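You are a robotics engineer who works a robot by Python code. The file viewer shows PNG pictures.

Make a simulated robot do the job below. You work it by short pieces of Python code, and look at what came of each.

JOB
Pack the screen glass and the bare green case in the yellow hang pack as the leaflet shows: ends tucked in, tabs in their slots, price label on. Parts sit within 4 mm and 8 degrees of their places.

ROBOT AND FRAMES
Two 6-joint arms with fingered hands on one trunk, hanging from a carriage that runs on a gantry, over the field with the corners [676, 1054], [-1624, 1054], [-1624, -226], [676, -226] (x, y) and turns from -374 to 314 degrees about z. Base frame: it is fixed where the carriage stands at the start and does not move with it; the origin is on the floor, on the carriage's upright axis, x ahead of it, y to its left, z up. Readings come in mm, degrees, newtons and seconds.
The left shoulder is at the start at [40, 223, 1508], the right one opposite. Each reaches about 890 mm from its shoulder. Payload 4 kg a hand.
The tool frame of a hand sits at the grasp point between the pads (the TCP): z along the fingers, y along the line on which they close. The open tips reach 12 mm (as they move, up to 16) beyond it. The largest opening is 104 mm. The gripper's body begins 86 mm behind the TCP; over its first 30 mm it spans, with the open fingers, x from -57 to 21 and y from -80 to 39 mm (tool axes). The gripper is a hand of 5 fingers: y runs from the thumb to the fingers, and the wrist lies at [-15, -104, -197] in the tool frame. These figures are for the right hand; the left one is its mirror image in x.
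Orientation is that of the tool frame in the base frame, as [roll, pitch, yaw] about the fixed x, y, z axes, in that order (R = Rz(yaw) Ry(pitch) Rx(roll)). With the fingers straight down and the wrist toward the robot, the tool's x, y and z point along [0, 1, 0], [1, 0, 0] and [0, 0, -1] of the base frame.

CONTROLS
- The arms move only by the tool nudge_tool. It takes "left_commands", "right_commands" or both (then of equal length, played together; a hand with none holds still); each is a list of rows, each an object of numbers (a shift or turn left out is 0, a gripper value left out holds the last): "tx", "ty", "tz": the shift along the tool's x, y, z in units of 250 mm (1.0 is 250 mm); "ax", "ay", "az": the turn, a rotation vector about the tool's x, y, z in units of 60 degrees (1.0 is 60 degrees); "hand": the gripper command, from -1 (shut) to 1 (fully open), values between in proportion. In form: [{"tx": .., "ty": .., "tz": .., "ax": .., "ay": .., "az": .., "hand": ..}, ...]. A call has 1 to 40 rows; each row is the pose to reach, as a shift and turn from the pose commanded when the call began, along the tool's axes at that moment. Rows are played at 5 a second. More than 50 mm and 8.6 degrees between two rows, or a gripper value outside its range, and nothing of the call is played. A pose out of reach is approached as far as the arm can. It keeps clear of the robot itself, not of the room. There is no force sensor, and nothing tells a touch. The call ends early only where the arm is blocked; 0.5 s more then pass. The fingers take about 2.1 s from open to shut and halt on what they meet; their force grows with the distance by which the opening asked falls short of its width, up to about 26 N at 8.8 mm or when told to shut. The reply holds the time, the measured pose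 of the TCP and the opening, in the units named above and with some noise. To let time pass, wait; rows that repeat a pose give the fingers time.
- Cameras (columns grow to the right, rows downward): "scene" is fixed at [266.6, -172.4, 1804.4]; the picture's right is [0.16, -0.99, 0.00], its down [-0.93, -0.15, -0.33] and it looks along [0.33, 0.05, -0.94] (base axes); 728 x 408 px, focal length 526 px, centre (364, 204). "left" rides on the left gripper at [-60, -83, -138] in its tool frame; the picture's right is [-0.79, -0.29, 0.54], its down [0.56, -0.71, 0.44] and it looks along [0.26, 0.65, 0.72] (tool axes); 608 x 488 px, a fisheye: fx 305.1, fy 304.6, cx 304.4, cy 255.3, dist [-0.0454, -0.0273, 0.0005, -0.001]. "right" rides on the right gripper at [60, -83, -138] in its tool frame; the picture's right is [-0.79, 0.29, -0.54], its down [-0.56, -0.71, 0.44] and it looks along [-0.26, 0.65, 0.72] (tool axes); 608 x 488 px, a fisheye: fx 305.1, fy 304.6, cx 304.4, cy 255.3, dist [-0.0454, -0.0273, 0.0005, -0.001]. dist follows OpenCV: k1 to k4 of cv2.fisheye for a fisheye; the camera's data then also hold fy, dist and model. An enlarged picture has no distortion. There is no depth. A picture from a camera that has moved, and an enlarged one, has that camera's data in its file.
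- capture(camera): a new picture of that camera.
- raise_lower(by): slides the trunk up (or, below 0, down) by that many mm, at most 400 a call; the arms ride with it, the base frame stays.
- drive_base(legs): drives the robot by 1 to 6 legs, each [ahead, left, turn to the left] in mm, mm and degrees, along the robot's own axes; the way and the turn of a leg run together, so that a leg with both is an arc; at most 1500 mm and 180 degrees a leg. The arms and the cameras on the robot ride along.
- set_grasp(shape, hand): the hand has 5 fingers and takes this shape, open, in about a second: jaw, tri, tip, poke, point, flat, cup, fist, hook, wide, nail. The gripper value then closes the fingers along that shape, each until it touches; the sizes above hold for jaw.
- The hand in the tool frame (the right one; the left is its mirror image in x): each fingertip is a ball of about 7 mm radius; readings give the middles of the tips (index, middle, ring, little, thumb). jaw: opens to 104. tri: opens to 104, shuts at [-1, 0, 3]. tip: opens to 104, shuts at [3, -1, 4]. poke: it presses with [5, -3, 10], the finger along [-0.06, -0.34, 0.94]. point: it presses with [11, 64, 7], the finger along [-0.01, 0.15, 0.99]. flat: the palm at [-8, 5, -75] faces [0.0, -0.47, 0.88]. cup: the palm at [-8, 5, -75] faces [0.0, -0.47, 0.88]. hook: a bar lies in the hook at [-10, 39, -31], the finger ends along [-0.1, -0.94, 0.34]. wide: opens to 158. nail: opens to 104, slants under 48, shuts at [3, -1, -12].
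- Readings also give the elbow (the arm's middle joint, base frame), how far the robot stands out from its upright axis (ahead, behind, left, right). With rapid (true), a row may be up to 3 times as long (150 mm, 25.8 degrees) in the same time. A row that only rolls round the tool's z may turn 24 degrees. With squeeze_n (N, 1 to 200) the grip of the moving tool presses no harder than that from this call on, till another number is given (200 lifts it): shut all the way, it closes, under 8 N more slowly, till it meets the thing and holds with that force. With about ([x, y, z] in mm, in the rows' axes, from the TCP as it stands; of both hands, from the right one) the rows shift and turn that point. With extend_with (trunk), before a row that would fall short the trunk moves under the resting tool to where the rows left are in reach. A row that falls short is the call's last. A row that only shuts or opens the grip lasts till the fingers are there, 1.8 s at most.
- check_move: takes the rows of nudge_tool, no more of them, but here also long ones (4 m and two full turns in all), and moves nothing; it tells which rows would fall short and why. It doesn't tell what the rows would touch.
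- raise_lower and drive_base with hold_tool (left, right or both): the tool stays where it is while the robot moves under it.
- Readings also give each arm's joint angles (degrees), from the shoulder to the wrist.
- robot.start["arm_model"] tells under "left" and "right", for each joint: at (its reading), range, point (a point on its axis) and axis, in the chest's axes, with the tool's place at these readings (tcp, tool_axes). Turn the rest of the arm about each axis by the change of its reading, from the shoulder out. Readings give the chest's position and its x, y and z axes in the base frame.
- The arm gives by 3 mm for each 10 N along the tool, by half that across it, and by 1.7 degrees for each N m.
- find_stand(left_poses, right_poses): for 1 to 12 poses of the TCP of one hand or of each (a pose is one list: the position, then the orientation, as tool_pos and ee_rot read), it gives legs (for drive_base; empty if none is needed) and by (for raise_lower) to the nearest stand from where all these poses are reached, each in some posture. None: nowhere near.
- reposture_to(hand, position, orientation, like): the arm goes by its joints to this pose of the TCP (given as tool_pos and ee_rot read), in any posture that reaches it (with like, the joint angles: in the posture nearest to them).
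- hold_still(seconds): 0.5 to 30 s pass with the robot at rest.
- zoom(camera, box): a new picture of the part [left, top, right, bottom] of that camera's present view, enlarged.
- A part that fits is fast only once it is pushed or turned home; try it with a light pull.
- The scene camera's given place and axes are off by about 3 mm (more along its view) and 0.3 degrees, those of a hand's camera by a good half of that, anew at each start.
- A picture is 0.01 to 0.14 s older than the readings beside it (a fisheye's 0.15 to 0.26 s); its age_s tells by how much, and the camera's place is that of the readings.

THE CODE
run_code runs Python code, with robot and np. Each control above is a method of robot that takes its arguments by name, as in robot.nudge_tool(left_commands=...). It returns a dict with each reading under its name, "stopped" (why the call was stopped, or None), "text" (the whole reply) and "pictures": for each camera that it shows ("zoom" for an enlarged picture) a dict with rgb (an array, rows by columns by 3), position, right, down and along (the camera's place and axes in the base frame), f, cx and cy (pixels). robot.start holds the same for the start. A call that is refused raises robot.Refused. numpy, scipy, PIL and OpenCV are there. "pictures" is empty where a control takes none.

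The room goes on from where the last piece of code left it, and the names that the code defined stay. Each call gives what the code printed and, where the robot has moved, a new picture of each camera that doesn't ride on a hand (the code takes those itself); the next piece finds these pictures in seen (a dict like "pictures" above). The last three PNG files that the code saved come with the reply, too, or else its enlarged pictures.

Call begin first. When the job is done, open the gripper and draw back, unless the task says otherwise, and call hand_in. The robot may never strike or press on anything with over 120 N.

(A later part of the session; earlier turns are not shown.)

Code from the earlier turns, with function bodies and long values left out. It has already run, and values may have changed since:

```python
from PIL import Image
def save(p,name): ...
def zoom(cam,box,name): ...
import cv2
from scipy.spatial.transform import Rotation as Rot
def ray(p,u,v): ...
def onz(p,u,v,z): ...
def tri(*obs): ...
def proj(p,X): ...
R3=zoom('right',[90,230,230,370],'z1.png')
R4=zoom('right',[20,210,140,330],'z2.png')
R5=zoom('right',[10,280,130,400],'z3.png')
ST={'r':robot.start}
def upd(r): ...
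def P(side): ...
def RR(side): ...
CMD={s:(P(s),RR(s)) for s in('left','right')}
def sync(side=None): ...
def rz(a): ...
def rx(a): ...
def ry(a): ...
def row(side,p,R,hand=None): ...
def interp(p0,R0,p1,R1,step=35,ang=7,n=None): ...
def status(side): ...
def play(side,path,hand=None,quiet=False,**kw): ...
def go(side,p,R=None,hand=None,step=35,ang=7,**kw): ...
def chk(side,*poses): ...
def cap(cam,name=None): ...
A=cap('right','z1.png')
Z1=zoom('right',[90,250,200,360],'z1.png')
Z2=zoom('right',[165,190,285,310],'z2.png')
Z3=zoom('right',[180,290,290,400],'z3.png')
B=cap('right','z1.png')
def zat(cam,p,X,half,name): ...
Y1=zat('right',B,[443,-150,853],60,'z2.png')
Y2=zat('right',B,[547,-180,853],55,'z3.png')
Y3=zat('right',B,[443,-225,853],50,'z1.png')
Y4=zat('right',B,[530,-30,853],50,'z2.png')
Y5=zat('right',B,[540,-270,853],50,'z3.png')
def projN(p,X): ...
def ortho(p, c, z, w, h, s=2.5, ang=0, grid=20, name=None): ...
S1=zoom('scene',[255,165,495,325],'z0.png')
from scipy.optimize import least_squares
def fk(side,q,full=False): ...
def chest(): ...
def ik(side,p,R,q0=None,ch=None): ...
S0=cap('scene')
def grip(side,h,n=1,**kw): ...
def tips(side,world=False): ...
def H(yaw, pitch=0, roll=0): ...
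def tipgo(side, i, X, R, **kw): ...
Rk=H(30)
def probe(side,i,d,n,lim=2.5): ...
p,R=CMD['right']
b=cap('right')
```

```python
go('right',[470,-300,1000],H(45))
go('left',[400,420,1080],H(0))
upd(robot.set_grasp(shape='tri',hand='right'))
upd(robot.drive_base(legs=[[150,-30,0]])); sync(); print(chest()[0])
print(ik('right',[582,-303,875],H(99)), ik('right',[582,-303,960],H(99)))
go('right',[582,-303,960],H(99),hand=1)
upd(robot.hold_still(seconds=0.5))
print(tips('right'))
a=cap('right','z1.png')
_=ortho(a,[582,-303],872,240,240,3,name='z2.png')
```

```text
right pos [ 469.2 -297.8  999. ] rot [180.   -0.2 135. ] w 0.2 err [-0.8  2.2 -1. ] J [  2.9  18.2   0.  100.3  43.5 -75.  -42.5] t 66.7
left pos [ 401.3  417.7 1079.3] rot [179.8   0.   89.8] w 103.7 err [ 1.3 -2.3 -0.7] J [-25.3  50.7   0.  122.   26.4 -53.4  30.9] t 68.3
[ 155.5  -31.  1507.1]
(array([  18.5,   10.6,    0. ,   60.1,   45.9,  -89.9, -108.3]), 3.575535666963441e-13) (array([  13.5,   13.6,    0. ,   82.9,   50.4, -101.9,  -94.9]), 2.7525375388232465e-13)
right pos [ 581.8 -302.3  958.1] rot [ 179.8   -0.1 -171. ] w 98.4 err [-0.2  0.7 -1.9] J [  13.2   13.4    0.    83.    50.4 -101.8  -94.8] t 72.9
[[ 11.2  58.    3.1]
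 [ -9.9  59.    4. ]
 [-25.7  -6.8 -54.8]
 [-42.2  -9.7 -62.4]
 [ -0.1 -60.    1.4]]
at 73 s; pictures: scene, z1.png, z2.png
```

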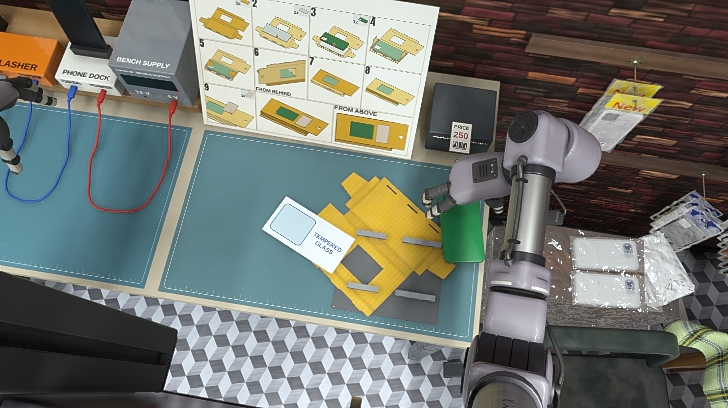

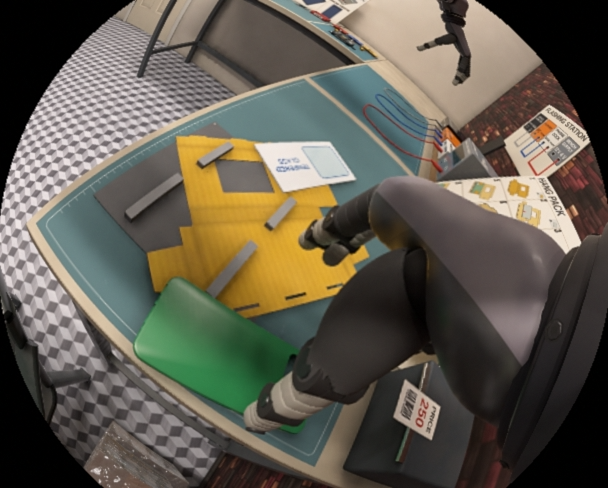

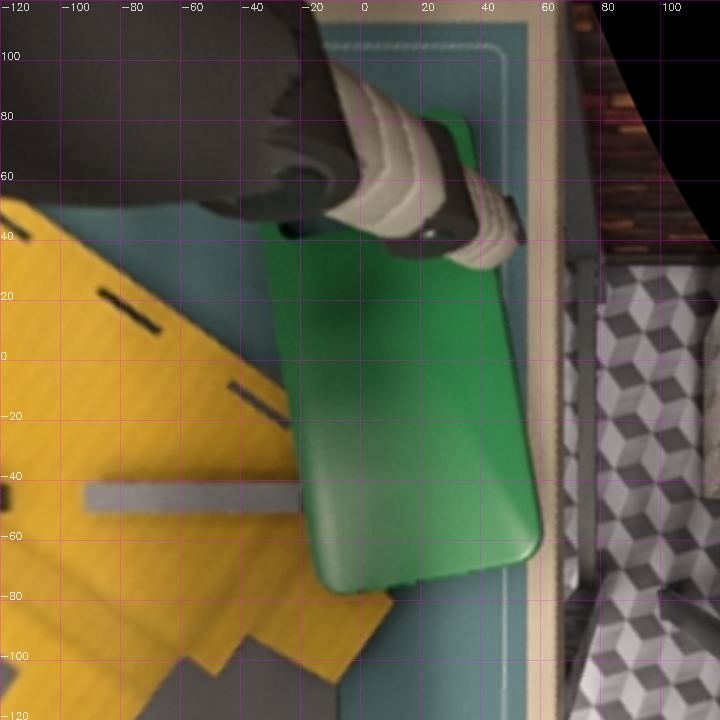

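```python
def zoomX(cam,p,X,half):
    u,v=proj(p,X); W,Hh=(728,408) if cam=='scene' else (608,488)
    hw=half*728/408 if cam=='scene' else half
    l=int(np.clip(u-hw,0,W-2*hw)); t=int(np.clip(v-half,0,Hh-2*half))
    return robot.zoom(camera=cam,box=[l,t,int(l+2*hw),int(t+2*half)])['pictures']['zoom']
# landmarks, as the scene camera gives them (card frame of the rectified picture)
Uc=rz(-35.5).apply([0,-1,0]);Vc=rz(-35.5).apply([1,0,0]);Cc=np.array([520,-160,866.])
LM=[Cc+u*Uc+v*Vc for u,v in [(78,-109.5),(37.5,-28),(-27.5,-28),(92.5,8.5),(127.5,33),(-86,101.5),(-135.5,67),(-135.5,33),(-100,9),(-122,-9),(-70.5,92.5),(-45,92.5),(-16,92.5),(9,92.5),(38,92.5),(60,-110.5),(-100,91),(-90,-72),(-50,-62),(-60,-76)]]
LM+= [onz(S1,258,359,866),onz(S1,77,163,866),onz(S1,137,81,866),onz(S1,150,190,866),onz(S1,523,399,866)]
LM=np.array(LM)
VIEWS=[]
def collect(cam,targets=([420,-140,864],[600,-110,864],[500,-250,864],[520,-30,864],[600,-200,864])):
    upd(robot.hold_still(seconds=0.6)); p=cap(cam); zs=[]
    for X in targets:
        u,v=proj(p,X); d=np.array(X)-p['position']
        if d@p['along']/np.linalg.norm(d)<0.62 or not(20<u<590 and 20<v<470): continue
        zs.append(zoomX(cam,p,X,int(np.clip(305*75/np.linalg.norm(d),50,110))))
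    VIEWS.append((cam,p,zs)); return p
collect('right')
for pos,R in (([560,-250,1000],H(70)),([600,-200,960],H(110)),([520,-260,950],H(20)),([540,-260,1000],H(-10,15)),([500,-330,950],H(50,25))):
    go('right',pos,R); collect('right')
go('right',[520,-430,1050],H(30))
SR=[zoomX('scene',S0,X,34) for X in ([420,-140,864],[600,-110,864],[500,-250,864],[520,-30,864],[600,-200,864],[500,-150,864],[410,-250,864])]
print([len(v[2]) for v in VIEWS])
```

```text
right pos [ 560.7 -249.8  998.2] rot [179.9  -0.2 160.1] w 98.4 err [ 0.7  0.2 -1.8] J [ -0.3   9.2   0.  107.6  43.6 -90.9 -61.9] t 75.4
right pos [ 599.2 -199.4  958.5] rot [ 179.8    0.3 -160.1] w 98.4 err [-0.8  0.6 -1.5] J [  18.9   -1.9    0.    76.9   34.7 -106.3 -102.6] t 77.7
right pos [ 519.6 -258.8  950.4] rot [-179.9    0.   109.8] w 98.4 err [-0.4  1.2  0.4] J [-18.3  -2.    0.  112.5  12.5 -59.9 -24.4] t 81.2
t: 82.8
left_tool_pos: [552.1, 388.4, 1079.2]
left_ee_rot: [179.8, 0.0, 89.9]
left_grip_width: 103.7
left_shape: jaw
left_fingertips: [[-10.8, 57.4, 3.0], [11.2, 59.0, 4.4], [31.5, 58.8, 0.0], [54.4, 54.5, -18.5], [-0.4, -59.2, 1.8]]
left_joint angles: [-25.4, 50.8, 0.0, 122.0, 26.4, -53.3, 31.0]
left_elbow: [131.9, 460.2, 1298.0]
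right_tool_pos: [531.9, -257.7, 982.1]
right_ee_rot: [170.5, 1.0, 90.8]
right_grip_width: 98.4
right_shape: tri
right_fingertips: [[11.2, 58.0, 3.1], [-9.9, 59.0, 4.0], [-25.7, -6.8, -54.8], [-42.2, -9.7, -62.4], [-0.1, -60.0, 1.4]]
right_joint angles: [-22.7, -10.9, 0.0, 115.0, -4.9, -45.5, -8.2]
right_elbow: [93.6, -187.1, 1182.7]
right hand out of reach, approached as far as the arm can: row 4 (row 4: the arm would meet the robot's body; short by 9.0 mm and 5.0 degrees)
right joints allow a turn about the tool's z of: [0.0, -120.0]
trunk travel left (down, up): [-680.0, 120.0]
robot x, y, heading: [160.2, -32.9, -0.3]
stands out: [469.0, 122.0, 570.0, 288.0]
chest position: [155.9, -30.8, 1507.1]
chest axes: [[1.0, -0.0065, -0.0001], [0.0065, 1.0, 0.0003], [0.0001, -0.0003, 1.0]]
right pos [ 501.3 -329.3  948.2] rot [154.5   0.1 139.9] w 98.4 err [ 1.3  0.7 -1.8] J [-22.3  36.5   0.   99.2 100.  -43.3 -82.4] t 85.5
right pos [ 521.5 -431.7 1047.2] rot [179.8  -0.1 119.8] w 98.4 err [ 1.5 -1.7 -2.8] J [-28.2  56.3   0.  119.1  53.4 -43.1  -8.6] t 87.5
[5, 5, 5, 5, 3, 5]
at 87 s; pictures: scene, 183_zoom.png, 184_zoom.png, 185_zoom.png
```

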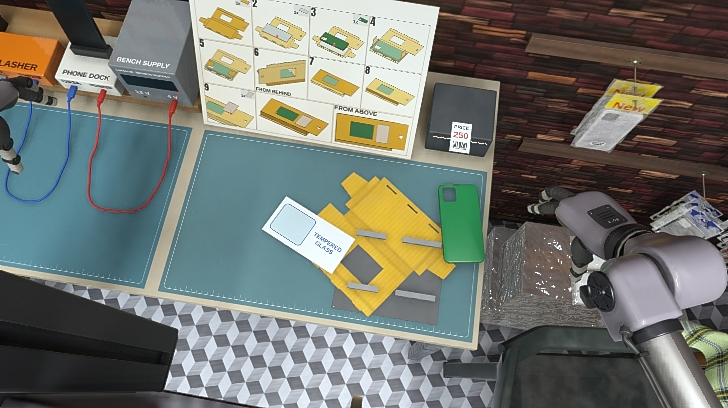

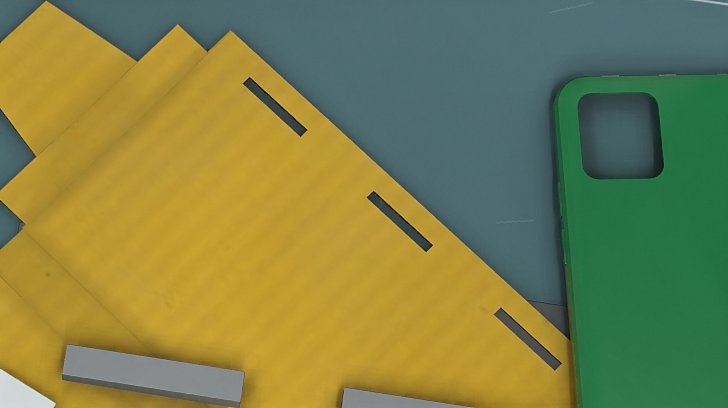

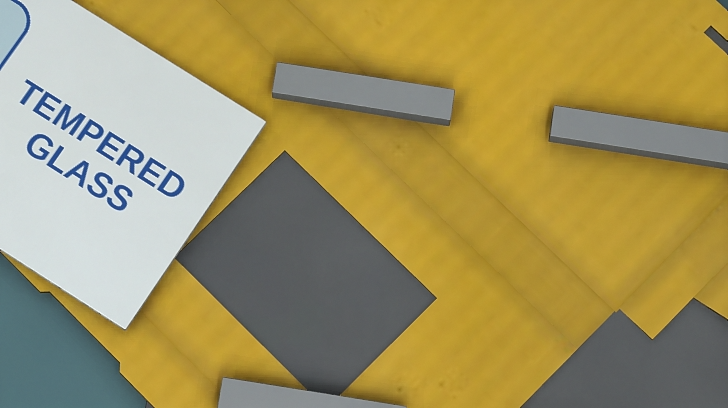

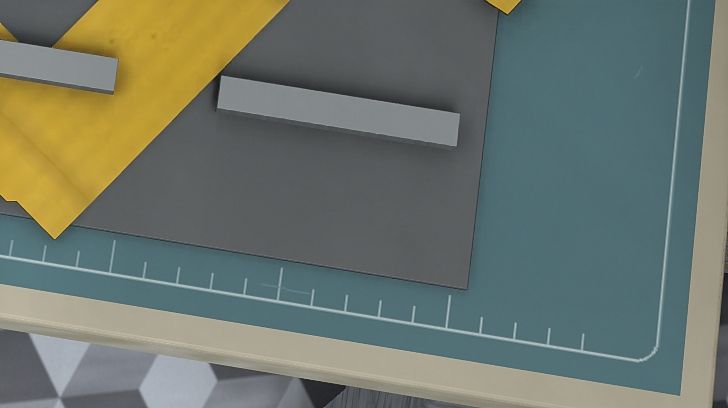

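```python
print(chest()[0])
for pos,R in (([520,200,1020],H(-60)),([520,80,980],H(-80)),([560,20,960],H(-110,10)),([500,0,950],H(-60,25)),([540,120,950],H(-30,10))):
    print(ik('left',pos,R))
    go('left',pos,R); collect('left')
go('left',[480,330,1080],H(-30))
print([len(v[2]) for v in VIEWS])
Image.fromarray(np.hstack([v[1]['rgb'] for v in VIEWS[-4:-1]])).save('z1.png')
```

```text
[ 155.8  -30.9 1507. ]
(array([-11.1,  14.9,   0. , 120.7,  43.8, -84.2, -48.4]), 7.563381624450415e-13)
left pos [ 517.7  199.2 1018.2] rot [-180.    -0.1   29.7] w 103.7 err [-2.3 -0.8 -1.8] J [-11.5  15.    0.  120.7  43.9 -84.  -48.8] t 89.8
(array([ -4. , -11.4,   0. , 108.3,  25.3, -97.1, -76.3]), 1.958316053190755e-11)
left pos [520.5  80.1 978.6] rot [179.9   0.1   9.7] w 103.7 err [ 0.5  0.1 -1.4] J [ -4.  -11.    0.  108.   25.8 -97.  -76.5] t 91.6
(array([  13.7,  -12. ,    0. ,   80.5,   34.8, -105.9,  -99. ]), 6.175394438592254e-13)
t: 93.4
left_tool_pos: [548.4, 36.5, 962.0]
left_ee_rot: [172.8, 0.6, -12.0]
left_grip_width: 103.7
left_shape: jaw
left_fingertips: [[-10.8, 57.4, 3.0], [11.2, 59.0, 4.4], [31.5, 58.8, 0.0], [54.4, 54.5, -18.5], [-0.4, -59.2, 1.8]]
left_joint angles: [8.2, -11.5, 0.0, 89.5, 33.0, -103.9, -92.5]
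left_elbow: [276.1, 123.5, 1176.6]
left hand out of reach, approached as far as the arm can: row 4 (row 4: the arm would meet the robot's body; short by 6.0 mm and 2.0 degrees)
right_tool_pos: [520.9, -430.9, 1047.6]
right_ee_rot: [179.8, 0.1, 119.9]
right_grip_width: 98.4
right_shape: tri
right_fingertips: [[11.2, 58.0, 3.1], [-9.9, 59.0, 4.0], [-25.7, -6.8, -54.8], [-42.2, -9.7, -62.4], [-0.1, -60.0, 1.4]]
right_joint angles: [-28.4, 56.4, 0.0, 119.2, 53.4, -42.8, -8.6]
right_elbow: [128.4, -540.0, 1323.8]
left joints allow a turn about the tool's z of: [0.0, -10.0]
trunk travel left (down, up): [-680.0, 120.0]
robot x, y, heading: [160.2, -32.9, -0.3]
stands out: [478.0, 95.0, 289.0, 590.0]
chest position: [155.8, -31.0, 1507.1]
chest axes: [[1.0, -0.0065, -0.0001], [0.0065, 1.0, 0.0001], [0.0001, -0.0001, 1.0]]
(array([-18.4, -12.2,   0. , 106.9,  48.4, -65.6, -78.3]), 6.595870339895285e-12)
t: 95.8
left_tool_pos: [506.9, 4.5, 954.3]
left_ee_rot: [157.4, -0.4, 24.3]
left_grip_width: 103.7
left_shape: jaw
left_fingertips: [[-10.8, 57.4, 3.0], [11.2, 59.0, 4.4], [31.5, 58.8, 0.0], [54.4, 54.5, -18.5], [-0.4, -59.2, 1.8]]
left_joint angles: [-15.0, -11.4, 0.0, 106.4, 46.3, -72.0, -78.1]
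left_elbow: [139.7, 122.5, 1172.1]
left hand out of reach, approached as far as the arm can: row 7 (row 7: the arm would meet the robot's body; short by 8.0 mm and 6.0 degrees)
right_tool_pos: [521.1, -431.0, 1047.7]
right_ee_rot: [179.8, 0.1, 119.9]
right_grip_width: 98.4
right_shape: tri
right_fingertips: [[11.2, 58.0, 3.1], [-9.9, 59.0, 4.0], [-25.7, -6.8, -54.8], [-42.2, -9.7, -62.4], [-0.1, -60.0, 1.4]]
right_joint angles: [-28.4, 56.5, 0.0, 119.2, 53.5, -42.8, -8.6]
right_elbow: [128.4, -540.0, 1323.8]
left joints allow a turn about the tool's z of: [40.0, 0.0]
trunk travel left (down, up): [-680.0, 120.0]
robot x, y, heading: [160.2, -32.9, -0.3]
stands out: [442.0, 95.0, 288.0, 590.0]
chest position: [155.9, -31.0, 1507.1]
chest axes: [[1.0, -0.0065, -0.0001], [0.0065, 1.0, 0.0], [0.0001, 0.0, 1.0]]
(array([-18. ,  -9.4,   0. , 110.5,  20.5, -54. , -42.1]), 5.407543670581381e-13)
left pos [538.2 122.  950.5] rot [169.8  -0.1  60.1] w 103.7 err [-1.8  2.   0.5] J [-18.5  -9.1   0.  111.1  20.8 -53.9 -42.1] t 98.1
t: 101.0
left_tool_pos: [477.3, 323.4, 1077.2]
left_ee_rot: [179.4, -0.3, 60.2]
left_grip_width: 103.7
left_shape: jaw
left_fingertips: [[-10.8, 57.4, 3.0], [11.2, 59.0, 4.4], [31.5, 58.8, 0.0], [54.4, 54.5, -18.5], [-0.4, -59.2, 1.8]]
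left_joint angles: [-54.3, 77.9, 0.0, 128.1, 13.6, -22.2, 42.0]
left_elbow: [160.8, 529.2, 1438.6]
left hand out of reach, approached as far as the arm can: row 8 (row 8: the arm can't take that pose from this posture; short by 10.0 mm and 0.0 degrees)
right_tool_pos: [521.2, -431.4, 1047.8]
right_ee_rot: [179.8, 0.1, 119.9]
right_grip_width: 98.4
right_shape: tri
right_fingertips: [[11.2, 58.0, 3.1], [-9.9, 59.0, 4.0], [-25.7, -6.8, -54.8], [-42.2, -9.7, -62.4], [-0.1, -60.0, 1.4]]
right_joint angles: [-28.4, 56.6, 0.0, 119.2, 53.5, -42.8, -8.5]
right_elbow: [129.0, -542.8, 1326.0]
left joints allow a turn about the tool's z of: [0.0, -130.0]
trunk travel left (down, up): [-680.0, 120.0]
robot x, y, heading: [160.2, -33.0, -0.3]
stands out: [442.0, 95.0, 635.0, 590.0]
chest position: [156.0, -31.2, 1506.7]
chest axes: [[1.0, -0.0066, 0.0], [0.0066, 1.0, -0.0001], [0.0, 0.0001, 1.0]]
[5, 5, 5, 5, 3, 5, 5, 5, 5, 5, 3]
at 101 s; pictures: scene, z1.png
```

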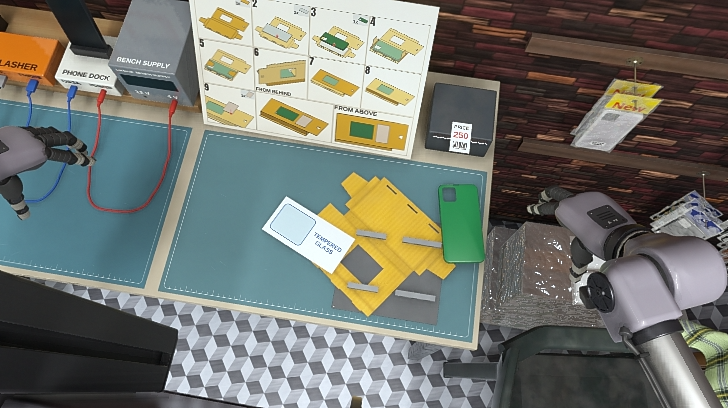

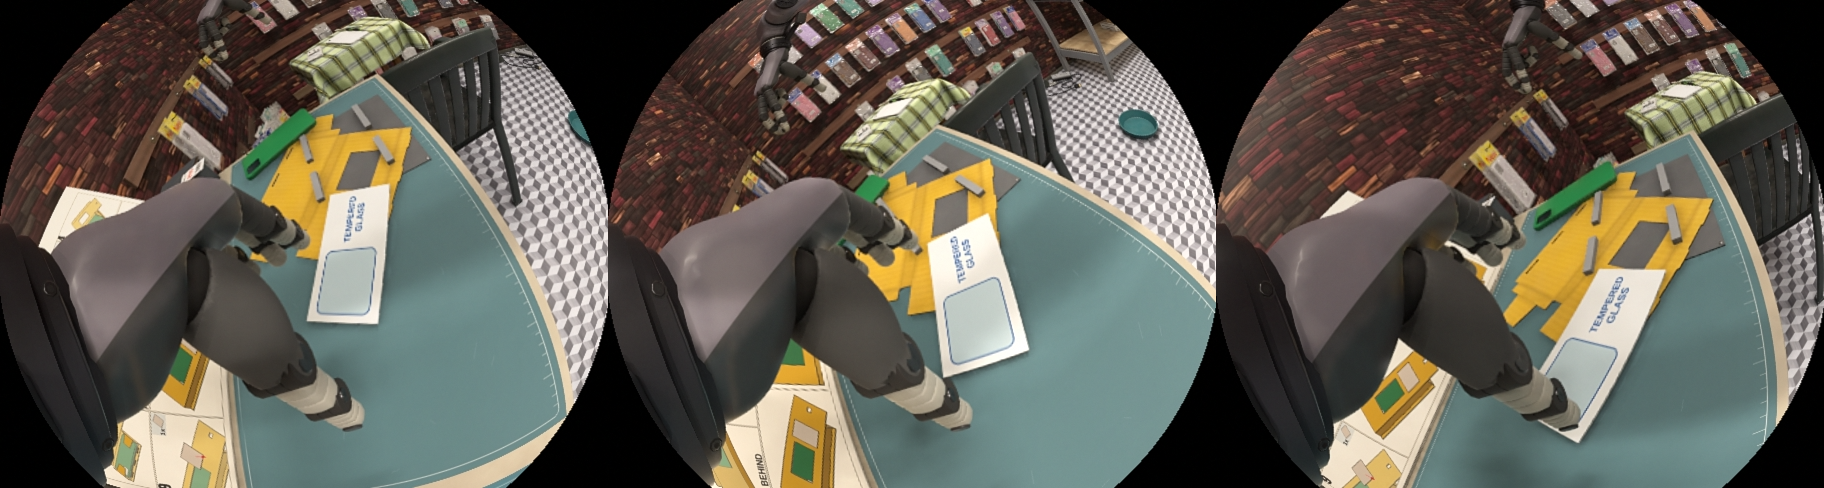

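```python
def patch(p,X,w,s=4):
    n=int(w*s); g=(np.arange(n)-(n-1)/2)/s
    uu,vv=np.meshgrid(g,g); XX=np.stack([X[0]+uu,X[1]+vv,np.full_like(uu,X[2])],-1)
    m=projN(p,XX).astype(np.float32); Hh,W=p['rgb'].shape[:2]
    ok=(m[...,0].min()>=0)&(m[...,1].min()>=0)&(m[...,0].max()<W-1)&(m[...,1].max()<Hh-1)&((X-p['position'])@p['along']>0)
    if not ok: return None
    return cv2.GaussianBlur(cv2.remap(p['rgb'],m[...,0],m[...,1],cv2.INTER_LINEAR).astype(np.float32),(0,0),1.2)
def match(T,I,s=4):
    r=cv2.matchTemplate(I,T,cv2.TM_CCOEFF_NORMED); _,mx,_,(a,b)=cv2.minMaxLoc(r)
    if a in(0,r.shape[1]-1) or b in(0,r.shape[0]-1): return None,0
    da=(r[b,a-1]-r[b,a+1])/(2*(r[b,a-1]-2*r[b,a]+r[b,a+1])); db=(r[b-1,a]-r[b+1,a])/(2*(r[b-1,a]-2*r[b,a]+r[b+1,a]))
    return np.array([(a+da-(r.shape[1]-1)/2)/s,(b+db-(r.shape[0]-1)/2)/s,0]),mx
def camdir(p,X):
    d=X-p['position']; d=np.array([d@p['right'],d@p['down'],d@p['along']]); return d/np.linalg.norm(d)
TT=[]
for X in LM:
    T=None
    for z in SR+[S1]:
        T=patch(z,X,16)
        if T is not None: break
    TT.append(T)
ALLV=VIEWS+[('right',A,[Z1,Z2,Z3]),('right',B,[Y1,Y2,Y3,Y4,Y5]),('right',R3,[R3,R4,R5])]
OBS=[]
for vi,(cam,p,zs) in enumerate(ALLV):
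    ds=[]
    for li,X in enumerate(LM):
        G=X+[-1,-7,-1]; best=(None,0,None)
        for z in zs:
            I=patch(z,G,34)
            if I is None: continue
            d,sc=match(TT[li],I)
            if sc>best[1]: best=(d,sc,z)
        if best[1]>0.85:
            OBS.append((vi,li,camdir(best[2],G+best[0]),best[1])); ds.append(best[0][:2])
    print(vi,cam,len(ds),np.median(ds,0) if ds else '')
```

```text
0 right 16 [ 3.3 -1.4]
1 right 22 [ 1.4 -2.5]
2 right 15 [ 2.5 -1.6]
3 right 24 [ 0.5 -0.7]
4 right 15 [ 1.5 -1.5]
5 right 23 [ 0.  -4.5]
6 left 21 [0.9 1.6]
7 left 14 [1.3 2.4]
8 left 11 [4.  2.2]
9 left 20 [2.3 1.2]
10 left 16 [1.6 1. ]
11 right 2 [-1.5  1.7]
12 right 17 [ 2.1 -1.8]
13 right 20 [ 2.9 -0.9]
at 101 s; pictures: none, as the robot has not moved
```

```python
def Rcam(p): return np.stack([p['right'],p['down'],p['along']],1)
nL=len(LM);nV=len(ALLV)
def unpack(x):
    return dict(scene=x[:6],right=x[6:12],left=x[12:18]),x[18:18+3*nL].reshape(-1,3),x[18+3*nL:].reshape(-1,6)
def corr(p,c):
    Rm=Rcam(p); return np.array(p['position'])+Rm@c[:3], Rm@Rot.from_rotvec(c[3:],degrees=True).as_matrix()
sdirs=np.array([camdir(S0,X) for X in LM])
vi_=np.array([o[0] for o in OBS]);li_=np.array([o[1] for o in OBS]);dd_=np.array([o[2] for o in OBS])
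def resid(x,raw=False):
    C,L,Vv=unpack(x)
    cs=[corr(p,C[cam]+Vv[i]) for i,(cam,p,zs) in enumerate(ALLV)]
    O=np.array([c[0] for c in cs])[vi_];Rm=np.array([c[1] for c in cs])[vi_]
    d=np.einsum('nij,nj->ni',Rm,dd_); e=np.cross(L[li_]-O,d)
    o,Rs=corr(S0,C['scene']); es=np.cross(L-o,sdirs@Rs.T)
    if raw: return e,es
    return np.r_[e.ravel()/0.3,es.ravel()/0.3,C['scene']/[3,3,5,.3,.3,.3],C['right']/[2,2,3,.2,.2,.2],C['left']/[2,2,3,.2,.2,.2],(Vv/[.4,.4,.4,.08,.08,.08]).ravel(),(L[:17,2]-864.2)/1.0]
x0=np.r_[np.zeros(18),(LM+[0,-7,-2]).ravel(),np.zeros(6*nV)]
sol=least_squares(resid,x0,loss='soft_l1',max_nfev=30)
CAL,L,Vv=unpack(sol.x); e,es=resid(sol.x,True)
np.set_printoptions(precision=2)
print(CAL); print('rms',np.median(np.linalg.norm(e,axis=1)),np.median(np.linalg.norm(es,axis=1)))
print(np.c_[L,L-LM]); print(Vv)
np.set_printoptions(precision=1)
```

```text
{'scene': array([ 0.34,  0.36, -2.65,  0.  ,  0.41, -0.15]), 'right': array([-0.79, -0.35,  3.22,  0.11, -0.02, -0.03]), 'left': array([ 0.4 , -1.01,  0.43, -0.03, -0.05, -0.02])}
rms 0.09811765332676914 0.0778617082824824
[[ 386.6  -167.58  864.08    1.04   -7.66   -1.92]
 [ 476.52 -181.92  863.96    1.09   -7.65   -2.04]
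 [ 514.42 -128.75  863.92    1.25   -7.4    -2.08]
 [ 474.35 -248.33  863.78    1.15   -8.09   -2.22]
 [ 472.95 -290.95  868.47    0.12   -7.99    2.47]
 [ 654.88 -156.48  863.87    2.31   -7.55   -2.13]
 [ 655.06  -95.92  864.35    1.83   -7.32   -1.65]
 [ 627.24  -75.98  864.1     1.69   -7.13   -1.9 ]
 [ 587.15  -90.91  863.39    1.75   -7.1    -2.61]
 [ 585.03  -62.51  864.05    1.52   -7.06   -1.95]
 [ 638.23 -163.94  864.01    1.98   -7.62   -1.99]
 [ 623.5  -184.72  863.99    2.06   -7.64   -2.01]
 [ 606.54 -208.55  863.96    1.94   -7.86   -2.04]
 [ 592.07 -228.97  863.93    1.99   -7.93   -2.07]
 [ 575.08 -252.77  864.01    1.84   -8.11   -1.99]
 [ 395.76 -152.    864.72    0.56   -7.32   -1.28]
 [ 654.16 -138.82  864.14    2.01   -7.39   -1.86]
 [ 513.98  -52.37  867.04    0.34   -7.45    1.04]
 [ 498.73  -90.82  867.74    0.17   -7.53    1.74]
 [ 493.17  -74.52  867.56    0.2    -7.5     1.56]
 [ 395.54 -104.03  864.06    0.62   -7.32   -1.94]
 [ 513.91   52.06  865.41    0.64   -7.     -0.59]
 [ 583.28   21.97  865.27    0.62   -7.23   -0.73]
 [ 500.89   -6.74  867.42   -0.96   -9.06    1.42]
 [ 398.79 -289.97  861.82    1.42   -8.56   -4.18]]
[[-0.08 -0.67  0.46  0.02 -0.02  0.03]
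 [ 0.3  -0.06 -0.22  0.02  0.08 -0.01]
 [-0.27  0.09  0.17 -0.    0.    0.03]
 [ 0.41  0.01  0.32  0.02  0.03  0.03]
 [-0.25  0.04 -1.03 -0.03 -0.03  0.02]
 [ 0.29 -0.56  0.24  0.02  0.02  0.02]
 [-0.25  0.07  0.02 -0.02 -0.06 -0.02]
 [-0.52 -0.09  0.    0.02 -0.04 -0.03]
 [ 0.16 -0.75 -0.09  0.15  0.08  0.03]
 [ 0.44  0.19  0.27 -0.04  0.01  0.02]
 [ 0.08  0.15 -0.19 -0.04  0.02 -0.  ]
 [ 1.28  0.07 -0.04 -0.01  0.32 -0.03]
 [-0.45  0.33 -1.64  0.03 -0.1  -0.05]
 [-0.96  0.28  0.04 -0.06 -0.18 -0.08]]
at 101 s; pictures: none, as the robot has not moved
```

```python
def fix(p,cam):
    if p.get('fixed'): return p
    q=dict(p); o,Rm=corr(p,CAL[cam]); q['position']=o; q['right'],q['down'],q['along']=Rm[:,0],Rm[:,1],Rm[:,2]; q['fixed']=True; q['cam']=cam; return q
def cap(cam,name=None):
    p=fix(robot.capture(camera=cam)['pictures'][cam],cam)
    if name: save(p,name)
    return p
def zoom(cam,box,name=None):
    p=fix(robot.zoom(camera=cam,box=[int(b) for b in box])['pictures']['zoom'],cam)
    if name: save(p,name)
    return p
def look(cam,X,rad,name=None):
    p=cap(cam); d=np.linalg.norm(np.array(X)-p['position'])
    half=int(np.clip(p['f']*rad/d,34 if cam=='scene' else 40,200))
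    q=fix(zoomX(cam,p,X,half),cam)
    if name: save(q,name)
    return q
S0f=fix(S0,'scene'); SRf=[fix(z,'scene') for z in SR]
# mat height from ruler ticks
for X in ([379,-140,861.],[379,-240,861.],[380,-190,861.],[378,-335,861.]):
    best=[]
    for z in np.arange(857,867,.25):
        Xz=np.array([X[0],X[1],z]); ps=[]
        for cam,p,zs in ALLV[:11]+[ALLV[12]]:
            for zz in zs:
                I=patch(fix(zz,cam),Xz,12)
                if I is not None: I=I.mean(2); I=I-I.mean(); ps.append(I/np.linalg.norm(I)); break
        best.append((np.linalg.norm(np.mean(ps,0)) if ps else 0,z,len(ps)))
    print(X,max(best))
S2=look('scene',[580,-300,872],100)
_=ortho(S2,[582,-311],872,200,200,4,ang=9,grid=10,name='z1.png')
v=VIEWS[5]; Image.fromarray(np.hstack([v[2][2]['rgb'],VIEWS[3][2][2]['rgb'],VIEWS[0][2][2]['rgb']])).save('z2.png')
```

```text
[379, -140, 861.0] (np.float32(0.7668122), np.float64(860.5), 9)
[379, -240, 861.0] (np.float32(0.76419854), np.float64(861.0), 8)
[380, -190, 861.0] (np.float32(0.73357844), np.float64(860.5), 9)
[378, -335, 861.0] (np.float32(0.6729753), np.float64(860.75), 5)
at 101 s; pictures: z1.png, z2.png
```

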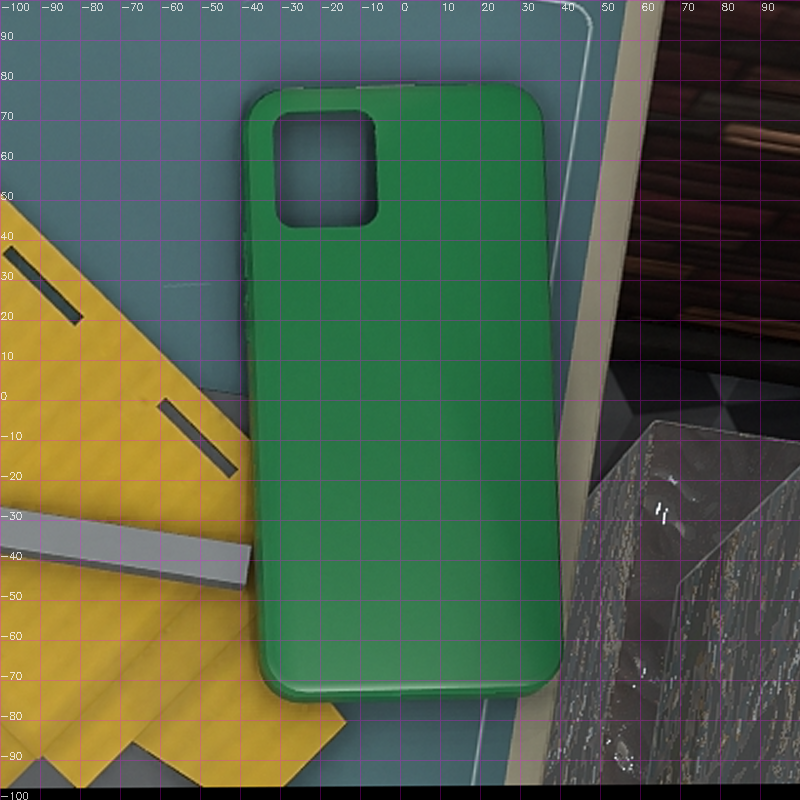

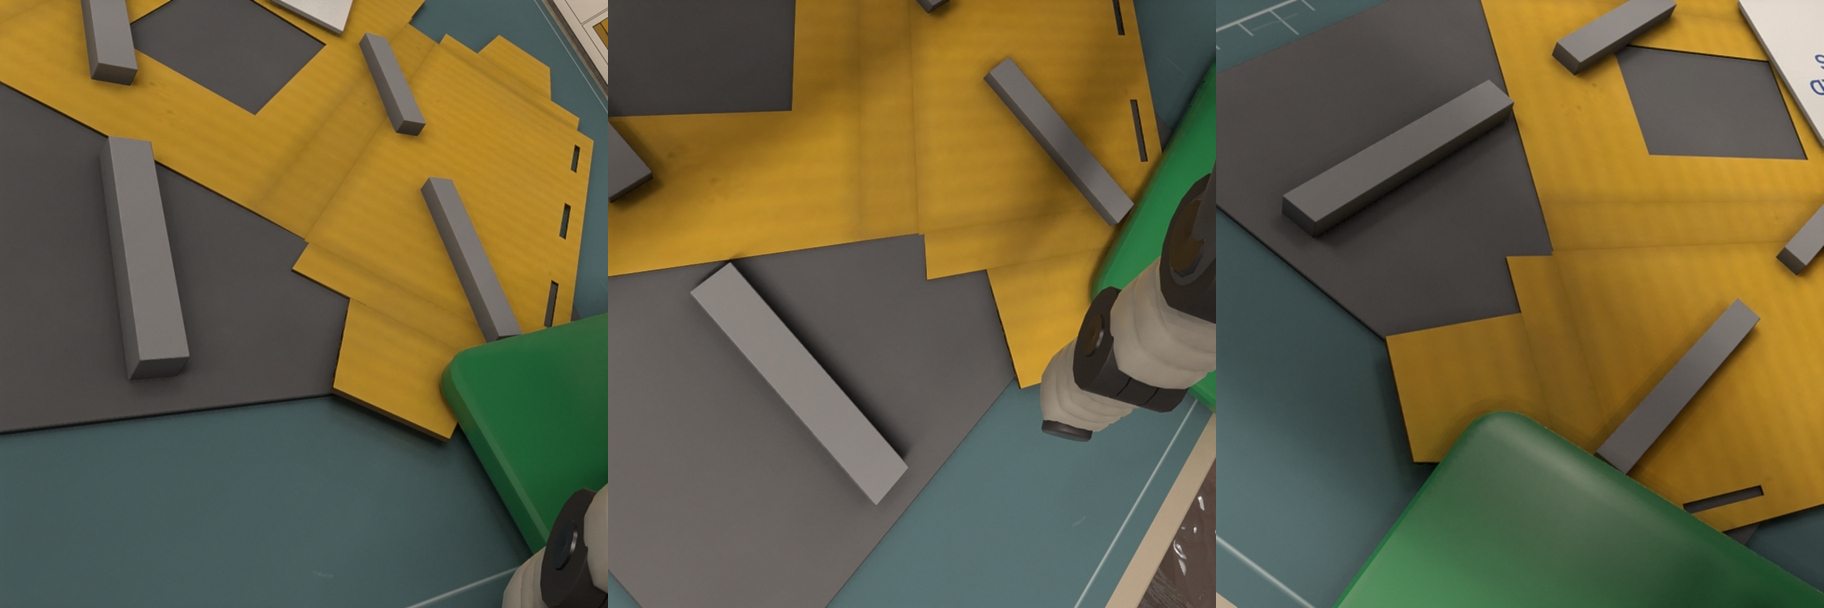

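```python
def settle(side,tol=0.8,n=3,axes=(1,1,1),rot=True):
    p,R=CMD[side]
    for k in range(n):
        e=(p-P(side))*np.array(axes); er=(R*RR(side).inv()).as_rotvec() if rot else np.zeros(3)
        if np.abs(e).max()<tol and np.degrees(np.linalg.norm(er))<0.5: break
        if np.degrees(np.linalg.norm(er))<0.4: er=er*0
        play(side,[(p+0.8*e,Rot.from_rotvec(er)*R)],quiet=True); CMD[side]=(p,R)
def fine(side,p,R=None,hand=None,tol=0.8,**kw):
    ok=go(side,p,R,hand,quiet=True,**kw)
    if ok: settle(side,tol)
    status(side); return ok
Rg=H(100.3,3)
go('right',[560,-330,980],H(80),quiet=True)
fine('right',[583,-310.3,910],Rg,hand=0.85)
fine('right',[583,-310.3,882],Rg,step=10)
print(tips('right',True))
a=cap('right','z1.png')
```

```text
right pos [ 583.3 -310.7  911.7] rot [ 176.8   -0.1 -169.6] w 96.6 err [ 0.3 -0.4  1.7] J [  17.3   13.4    0.    67.3   51.5  -96.6 -105.3] t 105.6
right pos [ 582.4 -309.9  882.8] rot [ 176.8   -0.1 -169.6] w 96.6 err [-0.6  0.4  0.8] J [  19.9   12.5    0.    58.2   49.9  -92.4 -110.5] t 106.7
[[ 562.1 -257.3  881.6]
 [ 582.8 -254.   883. ]
 [ 609.5 -314.9  937.1]
 [ 626.4 -315.2  944.5]
 [ 592.6 -364.8  877.2]]
at 107 s; pictures: scene, z1.png
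```

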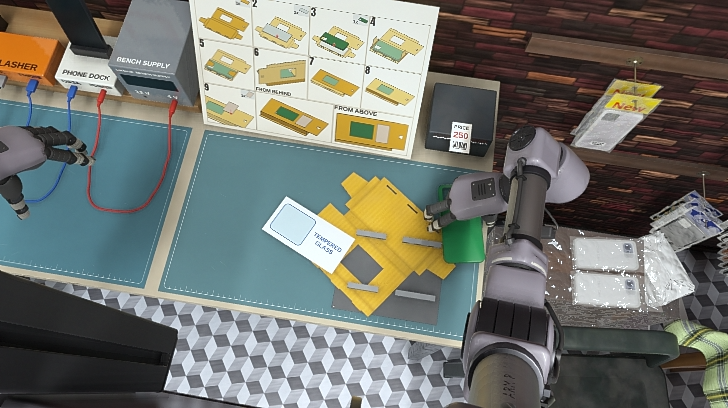

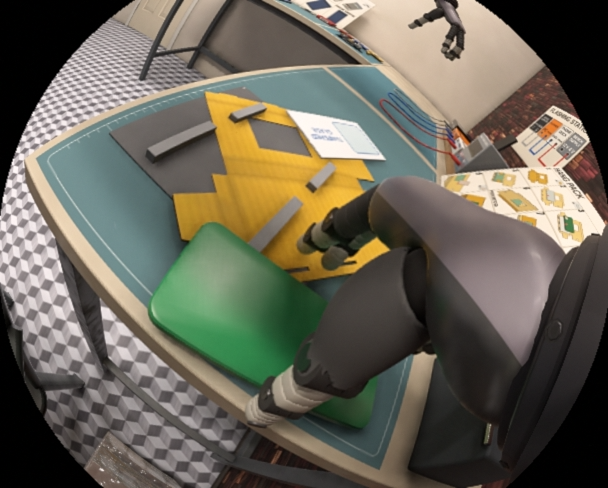

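```python
Rg=H(100.3,1.5)
fine('right',[583,-310.3,874.5],Rg,step=4,hand=0.75)
print(tips('right',True))
grip('right',-1,6,squeeze_n=8); status('right'); print(tips('right',True))
p,R=CMD['right']; go('right',p+[0,0,25],step=5)
a=cap('right','z1.png')
```

```text
right pos [ 583.5 -311.   874.5] rot [ 178.5    0.2 -169.6] w 91.8 err [ 0.5 -0.7  0. ] J [  19.9   11.7    0.    57.3   47.8  -90.8 -111.1] t 108.0
[[ 564.  -261.2  871.8]
 [ 584.  -258.1  871.4]
 [ 610.3 -314.8  929.5]
 [ 626.2 -314.3  935.8]
 [ 593.7 -363.8  871. ]]
right pos [ 581.5 -311.2  876.2] rot [ 178.4    0.2 -169.6] w 71.4 err [-1.5 -0.9  1.7] J [  19.7   11.8    0.    57.7   47.9  -90.9 -110.9] t 110.9
[[ 564.5 -270.8  873.7]
 [ 584.2 -267.7  872.8]
 [ 608.8 -312.7  940.5]
 [ 624.2 -312.3  947.1]
 [ 589.1 -354.1  871.8]]
right pos [ 582.9 -311.7  900.7] rot [ 178.6    0.3 -169.6] w 70.5 err [-0.1 -1.4  1.2] J [  17.4   12.6    0.    65.8   49.   -94.7 -106.5] t 112.4
at 112 s; pictures: scene, z1.png
```

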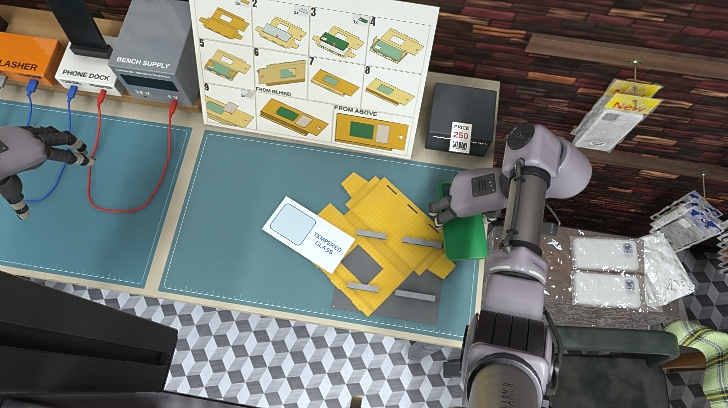

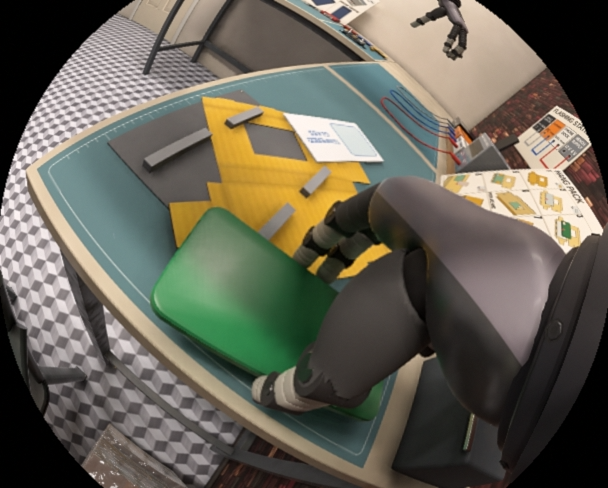

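```python
go('right',[570,-270,905],step=12)
a=look('right',P('right')+[-30,0,0],70,'z1.png')
print(tips('right'))
l=cap('left','z2.png')
```

```text
right pos [ 569.7 -268.6  906.5] rot [ 178.6    0.3 -169.6] w 70.2 err [-0.3  1.4  1.5] J [  12.8    8.5    0.    74.7   45.9  -96.1 -101.8] t 113.5
[[  9.4  42.7   3.7]
 [-10.5  42.2   4.6]
 [-27.2  -4.2 -65.1]
 [-42.   -6.8 -71. ]
 [ -0.1 -44.3   3.5]]
at 114 s; pictures: scene, z1.png, z2.png
```

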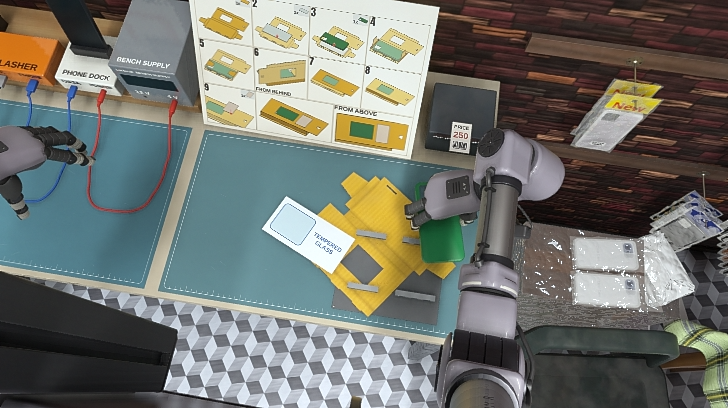

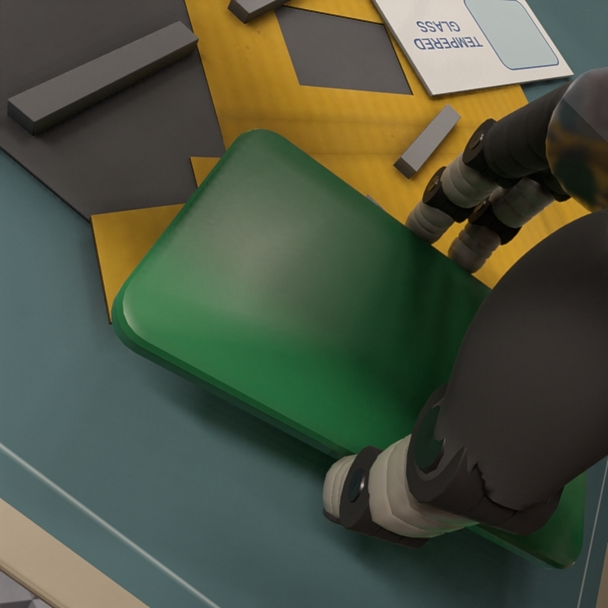

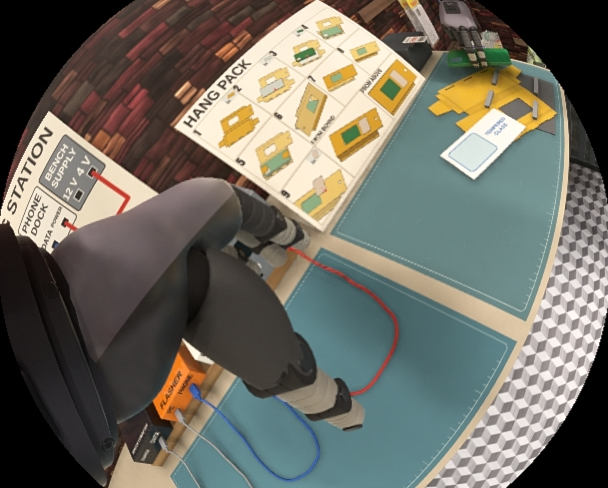

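```python
go('left',[560,320,1050],H(-20),quiet=True)
go('right',[560,-290,930],H(45,1.5),step=15,ang=5,quiet=True)
go('right',[575,-300,930],H(5,1.5),step=15,ang=5)
upd(robot.drive_base(legs=[[-140,0,0],[0,600,0]])); sync(); status('right'); status('left'); print(chest()[0])
S3=look('scene',[450,330,862],130)
_=ortho(S3,[450,330],861,300,200,3,name='z1.png')
cap('right','z2.png')
```

```text
right pos [ 574.5 -298.7  930.7] rot [178.5   0.   95.2] w 71.9 err [-0.5  1.3  0.7] J [-11.1   0.8   0.  100.6   5.1 -51.2  -7. ] t 119.7
right pos [435.8 287.7 930.5] rot [178.4   0.1  95.5] w 70.1 err [0. 0. 0.] J [-11.2   0.8   0.  100.6   5.2 -51.1  -7.2] t 124.0
left pos [ 425.7  906.3 1048.1] rot [179.9   0.1  70.2] w 103.7 err [0. 0. 0.] J [-15.8  33.8   0.  119.9  35.1 -62.4  -3.4] t 124.0
[  17.9  554.5 1506.6]
at 124 s; pictures: scene, z1.png, z2.png
```

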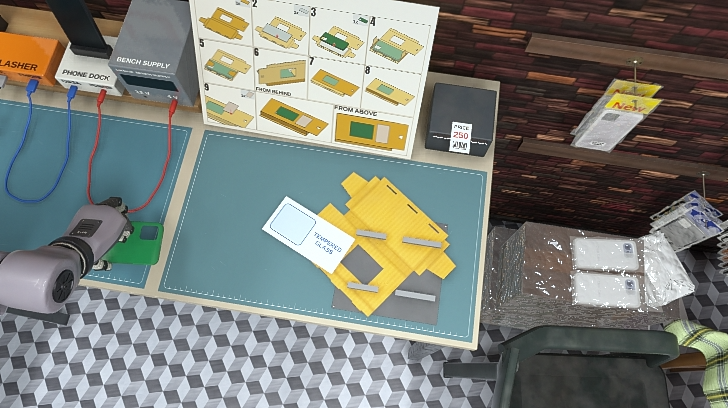

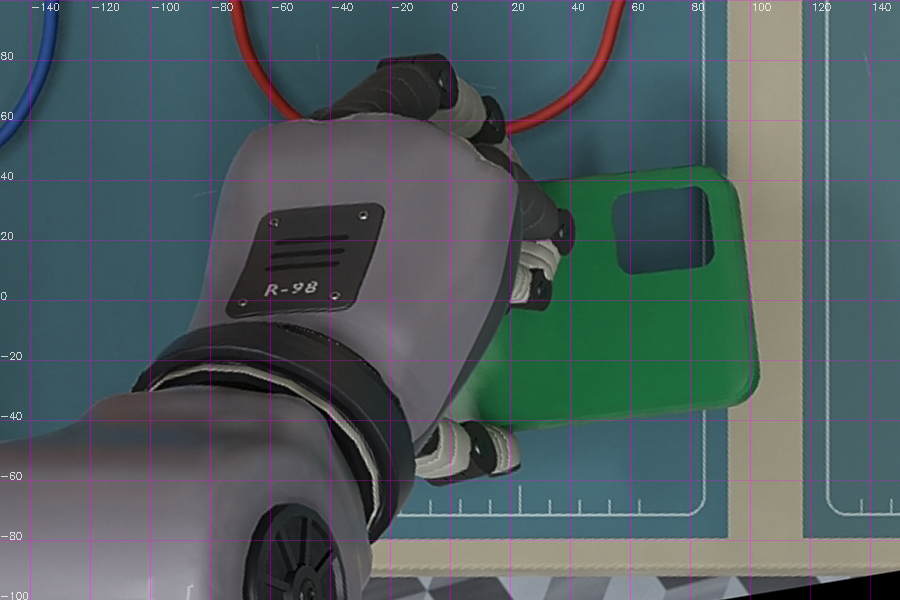

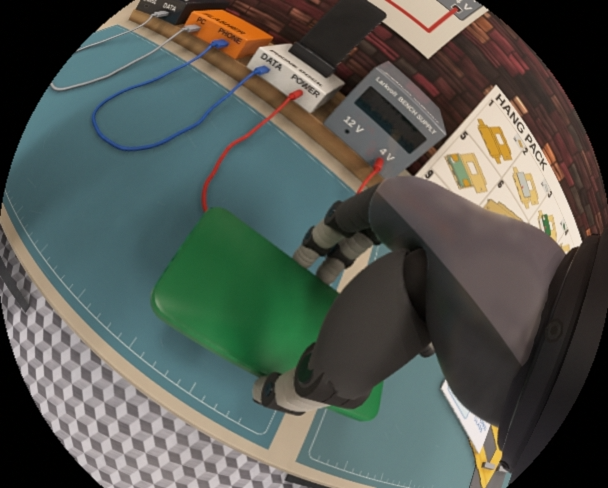

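```python
fine('right',[427,320,895],H(0,0.5),step=15)
fine('right',[427,320,873.5],step=4)
print(tips('right',True))
grip('right',0.75,5); status('right')
p,R=CMD['right']; go('right',p+[0,0,70],step=15)
cap('right','z1.png')
```

```text
right pos [426.3 320.6 895.5] rot [179.4   0.   90.2] w 71.4 err [-0.7  0.6  0.5] J [-11.5  -5.9   0.   93.5  -5.3 -44.3  -1.1] t 127.7
right pos [426.8 320.5 875.2] rot [179.3   0.   90.2] w 71.4 err [-0.2  0.5  1.7] J [-10.6  -5.7   0.   88.6  -5.6 -40.3  -0.4] t 130.6
[[469.5 330.  872. ]
 [469.1 310.1 871.1]
 [421.9 293.3 940.2]
 [419.3 278.5 946.1]
 [382.9 320.5 872.2]]
right pos [426.7 320.5 875. ] rot [179.4   0.   90.2] w 90.7 err [-0.3  0.5  1.5] J [-10.7  -5.7   0.   88.5  -5.6 -40.3  -0.4] t 132.8
right pos [427.2 321.9 943.8] rot [179.3   0.   90.2] w 90.7 err [0.2 1.9 0.3] J [-12.6  -7.5   0.  103.6  -5.7 -53.2  -2.7] t 134.3
at 134 s; pictures: scene, z1.png
```

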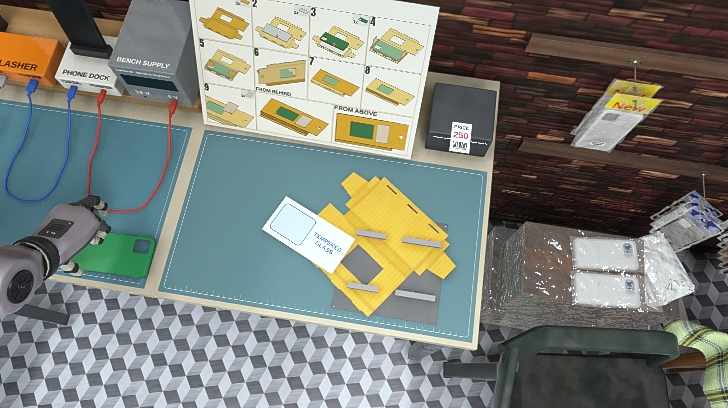

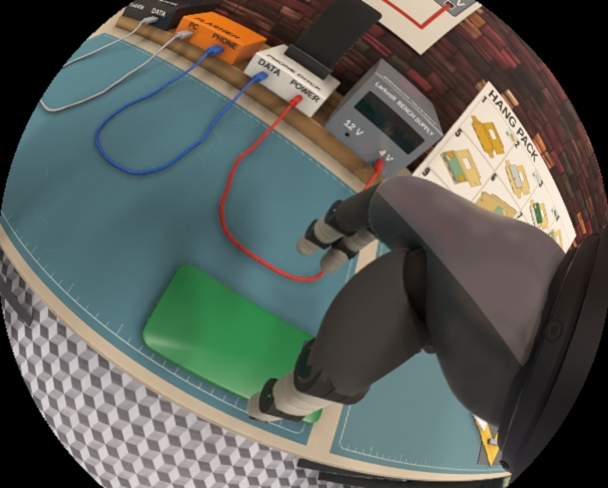

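```python
go('right',[440,280,980],H(0),quiet=True)
upd(robot.drive_base(legs=[[0,-280,0]])); sync(); print(chest()[0])
S3=look('scene',[516,-34,866],90)
_=ortho(S3,[516,-34],866.5,200,140,4,ang=-24,grid=10,name='z1.png')
print(ik('right',[526,-11,872],H(-24)))
```

```text
[  18.   273.4 1506.9]
(array([  7.2,  -2.8,   0. ,  64.7, -26.4, -40.1,  39. ]), 4.622110810636628e-13)
at 137 s; pictures: scene, z1.png
```

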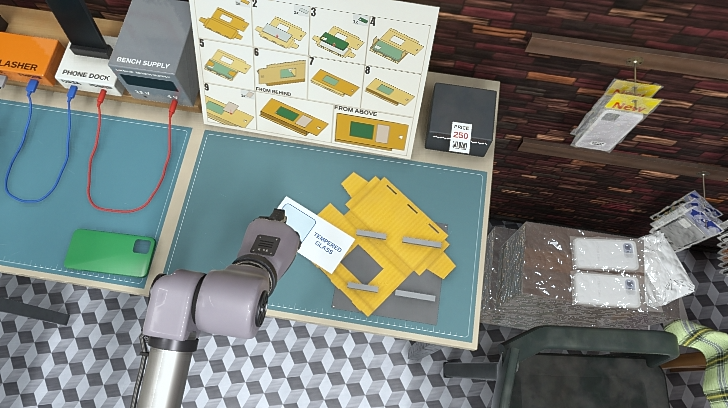

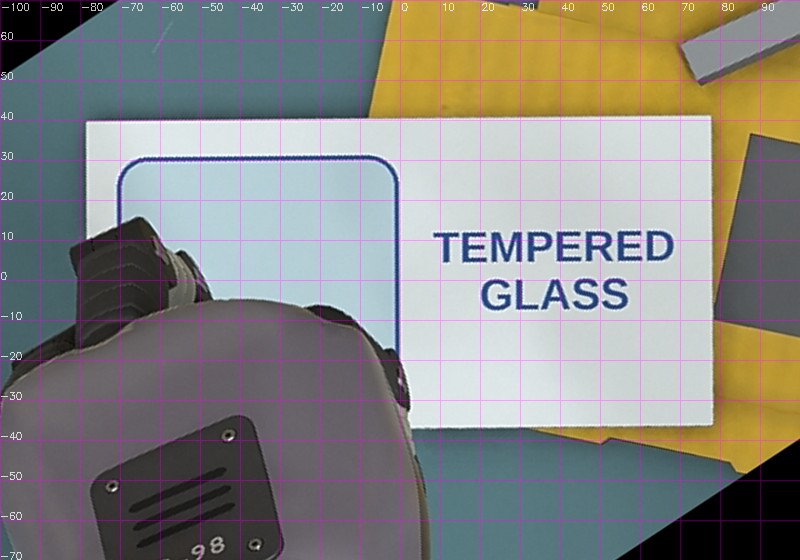

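```python
Rg=H(-23.4,0.3)
Gc=np.array([516,-34,0])+rz(-23.4).apply([1.7,24,0])
fine('right',Gc+[0,0,900],Rg,hand=0.72)
fine('right',Gc+[0,0,876],step=6); print(tips('right',True))
fine('right',Gc+[0,0,871.8],step=2,tol=0.6); print(tips('right',True))
look('right',P('right'),70,'z1.png')
grip('right',-1,6,squeeze_n=10); status('right'); print(tips('right',True))
look('right',P('right'),70,'z2.png')
p,R=CMD['right']; go('right',p+[0,0,15],step=3)
look('right',P('right'),70,'z3.png')
```

```text
right pos [528.3 -13.4 901.1] rot [179.8   0.1  66.6] w 88.8 err [ 1.2 -0.8  1.1] J [  6.1  -2.8   0.   72.4 -23.2 -45.7  34.2] t 140.7
right pos [527.1 -12.6 876.9] rot [179.8   0.1  66.6] w 88.8 err [0.  0.  0.9] J [  7.1  -2.6   0.   66.  -25.3 -40.8  37.4] t 143.6
[[578.3 -23.5 873. ]
 [571.3 -42.3 872.4]
 [510.4 -33.7 932. ]
 [502.6 -47.4 939.7]
 [479.9   8.2 873.8]]
right pos [526.5 -12.2 871.7] rot [179.7   0.1  66.7] w 88.6 err [-0.6  0.4 -0.1] J [  7.3  -2.5   0.   64.6 -25.9 -39.6  38.2] t 146.0
[[577.7 -23.  867.9]
 [570.3 -42.4 868.5]
 [509.7 -33.3 926.8]
 [502.  -47.  934.5]
 [479.2   8.5 868.5]]
right pos [526.9 -12.9 871.7] rot [179.8   0.1  66.6] w 71.1 err [-0.2 -0.3 -0.1] J [  7.3  -2.5   0.   64.8 -25.7 -39.9  38. ] t 148.0
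[[569.9 -21.4 867.1]
 [561.5 -38.5 867.9]
 [510.5 -34.4 932.7]
 [502.8 -48.6 938.2]
 [486.6   5.6 869. ]]
right pos [524.2 -13.  884.9] rot [179.8   0.1  66.6] w 55.2 err [-2.9 -0.4 -1.9] J [  6.2  -2.6   0.   69.  -24.3 -42.6  36. ] t 149.3
at 149 s; pictures: scene, z1.png, z2.png, z3.png
```

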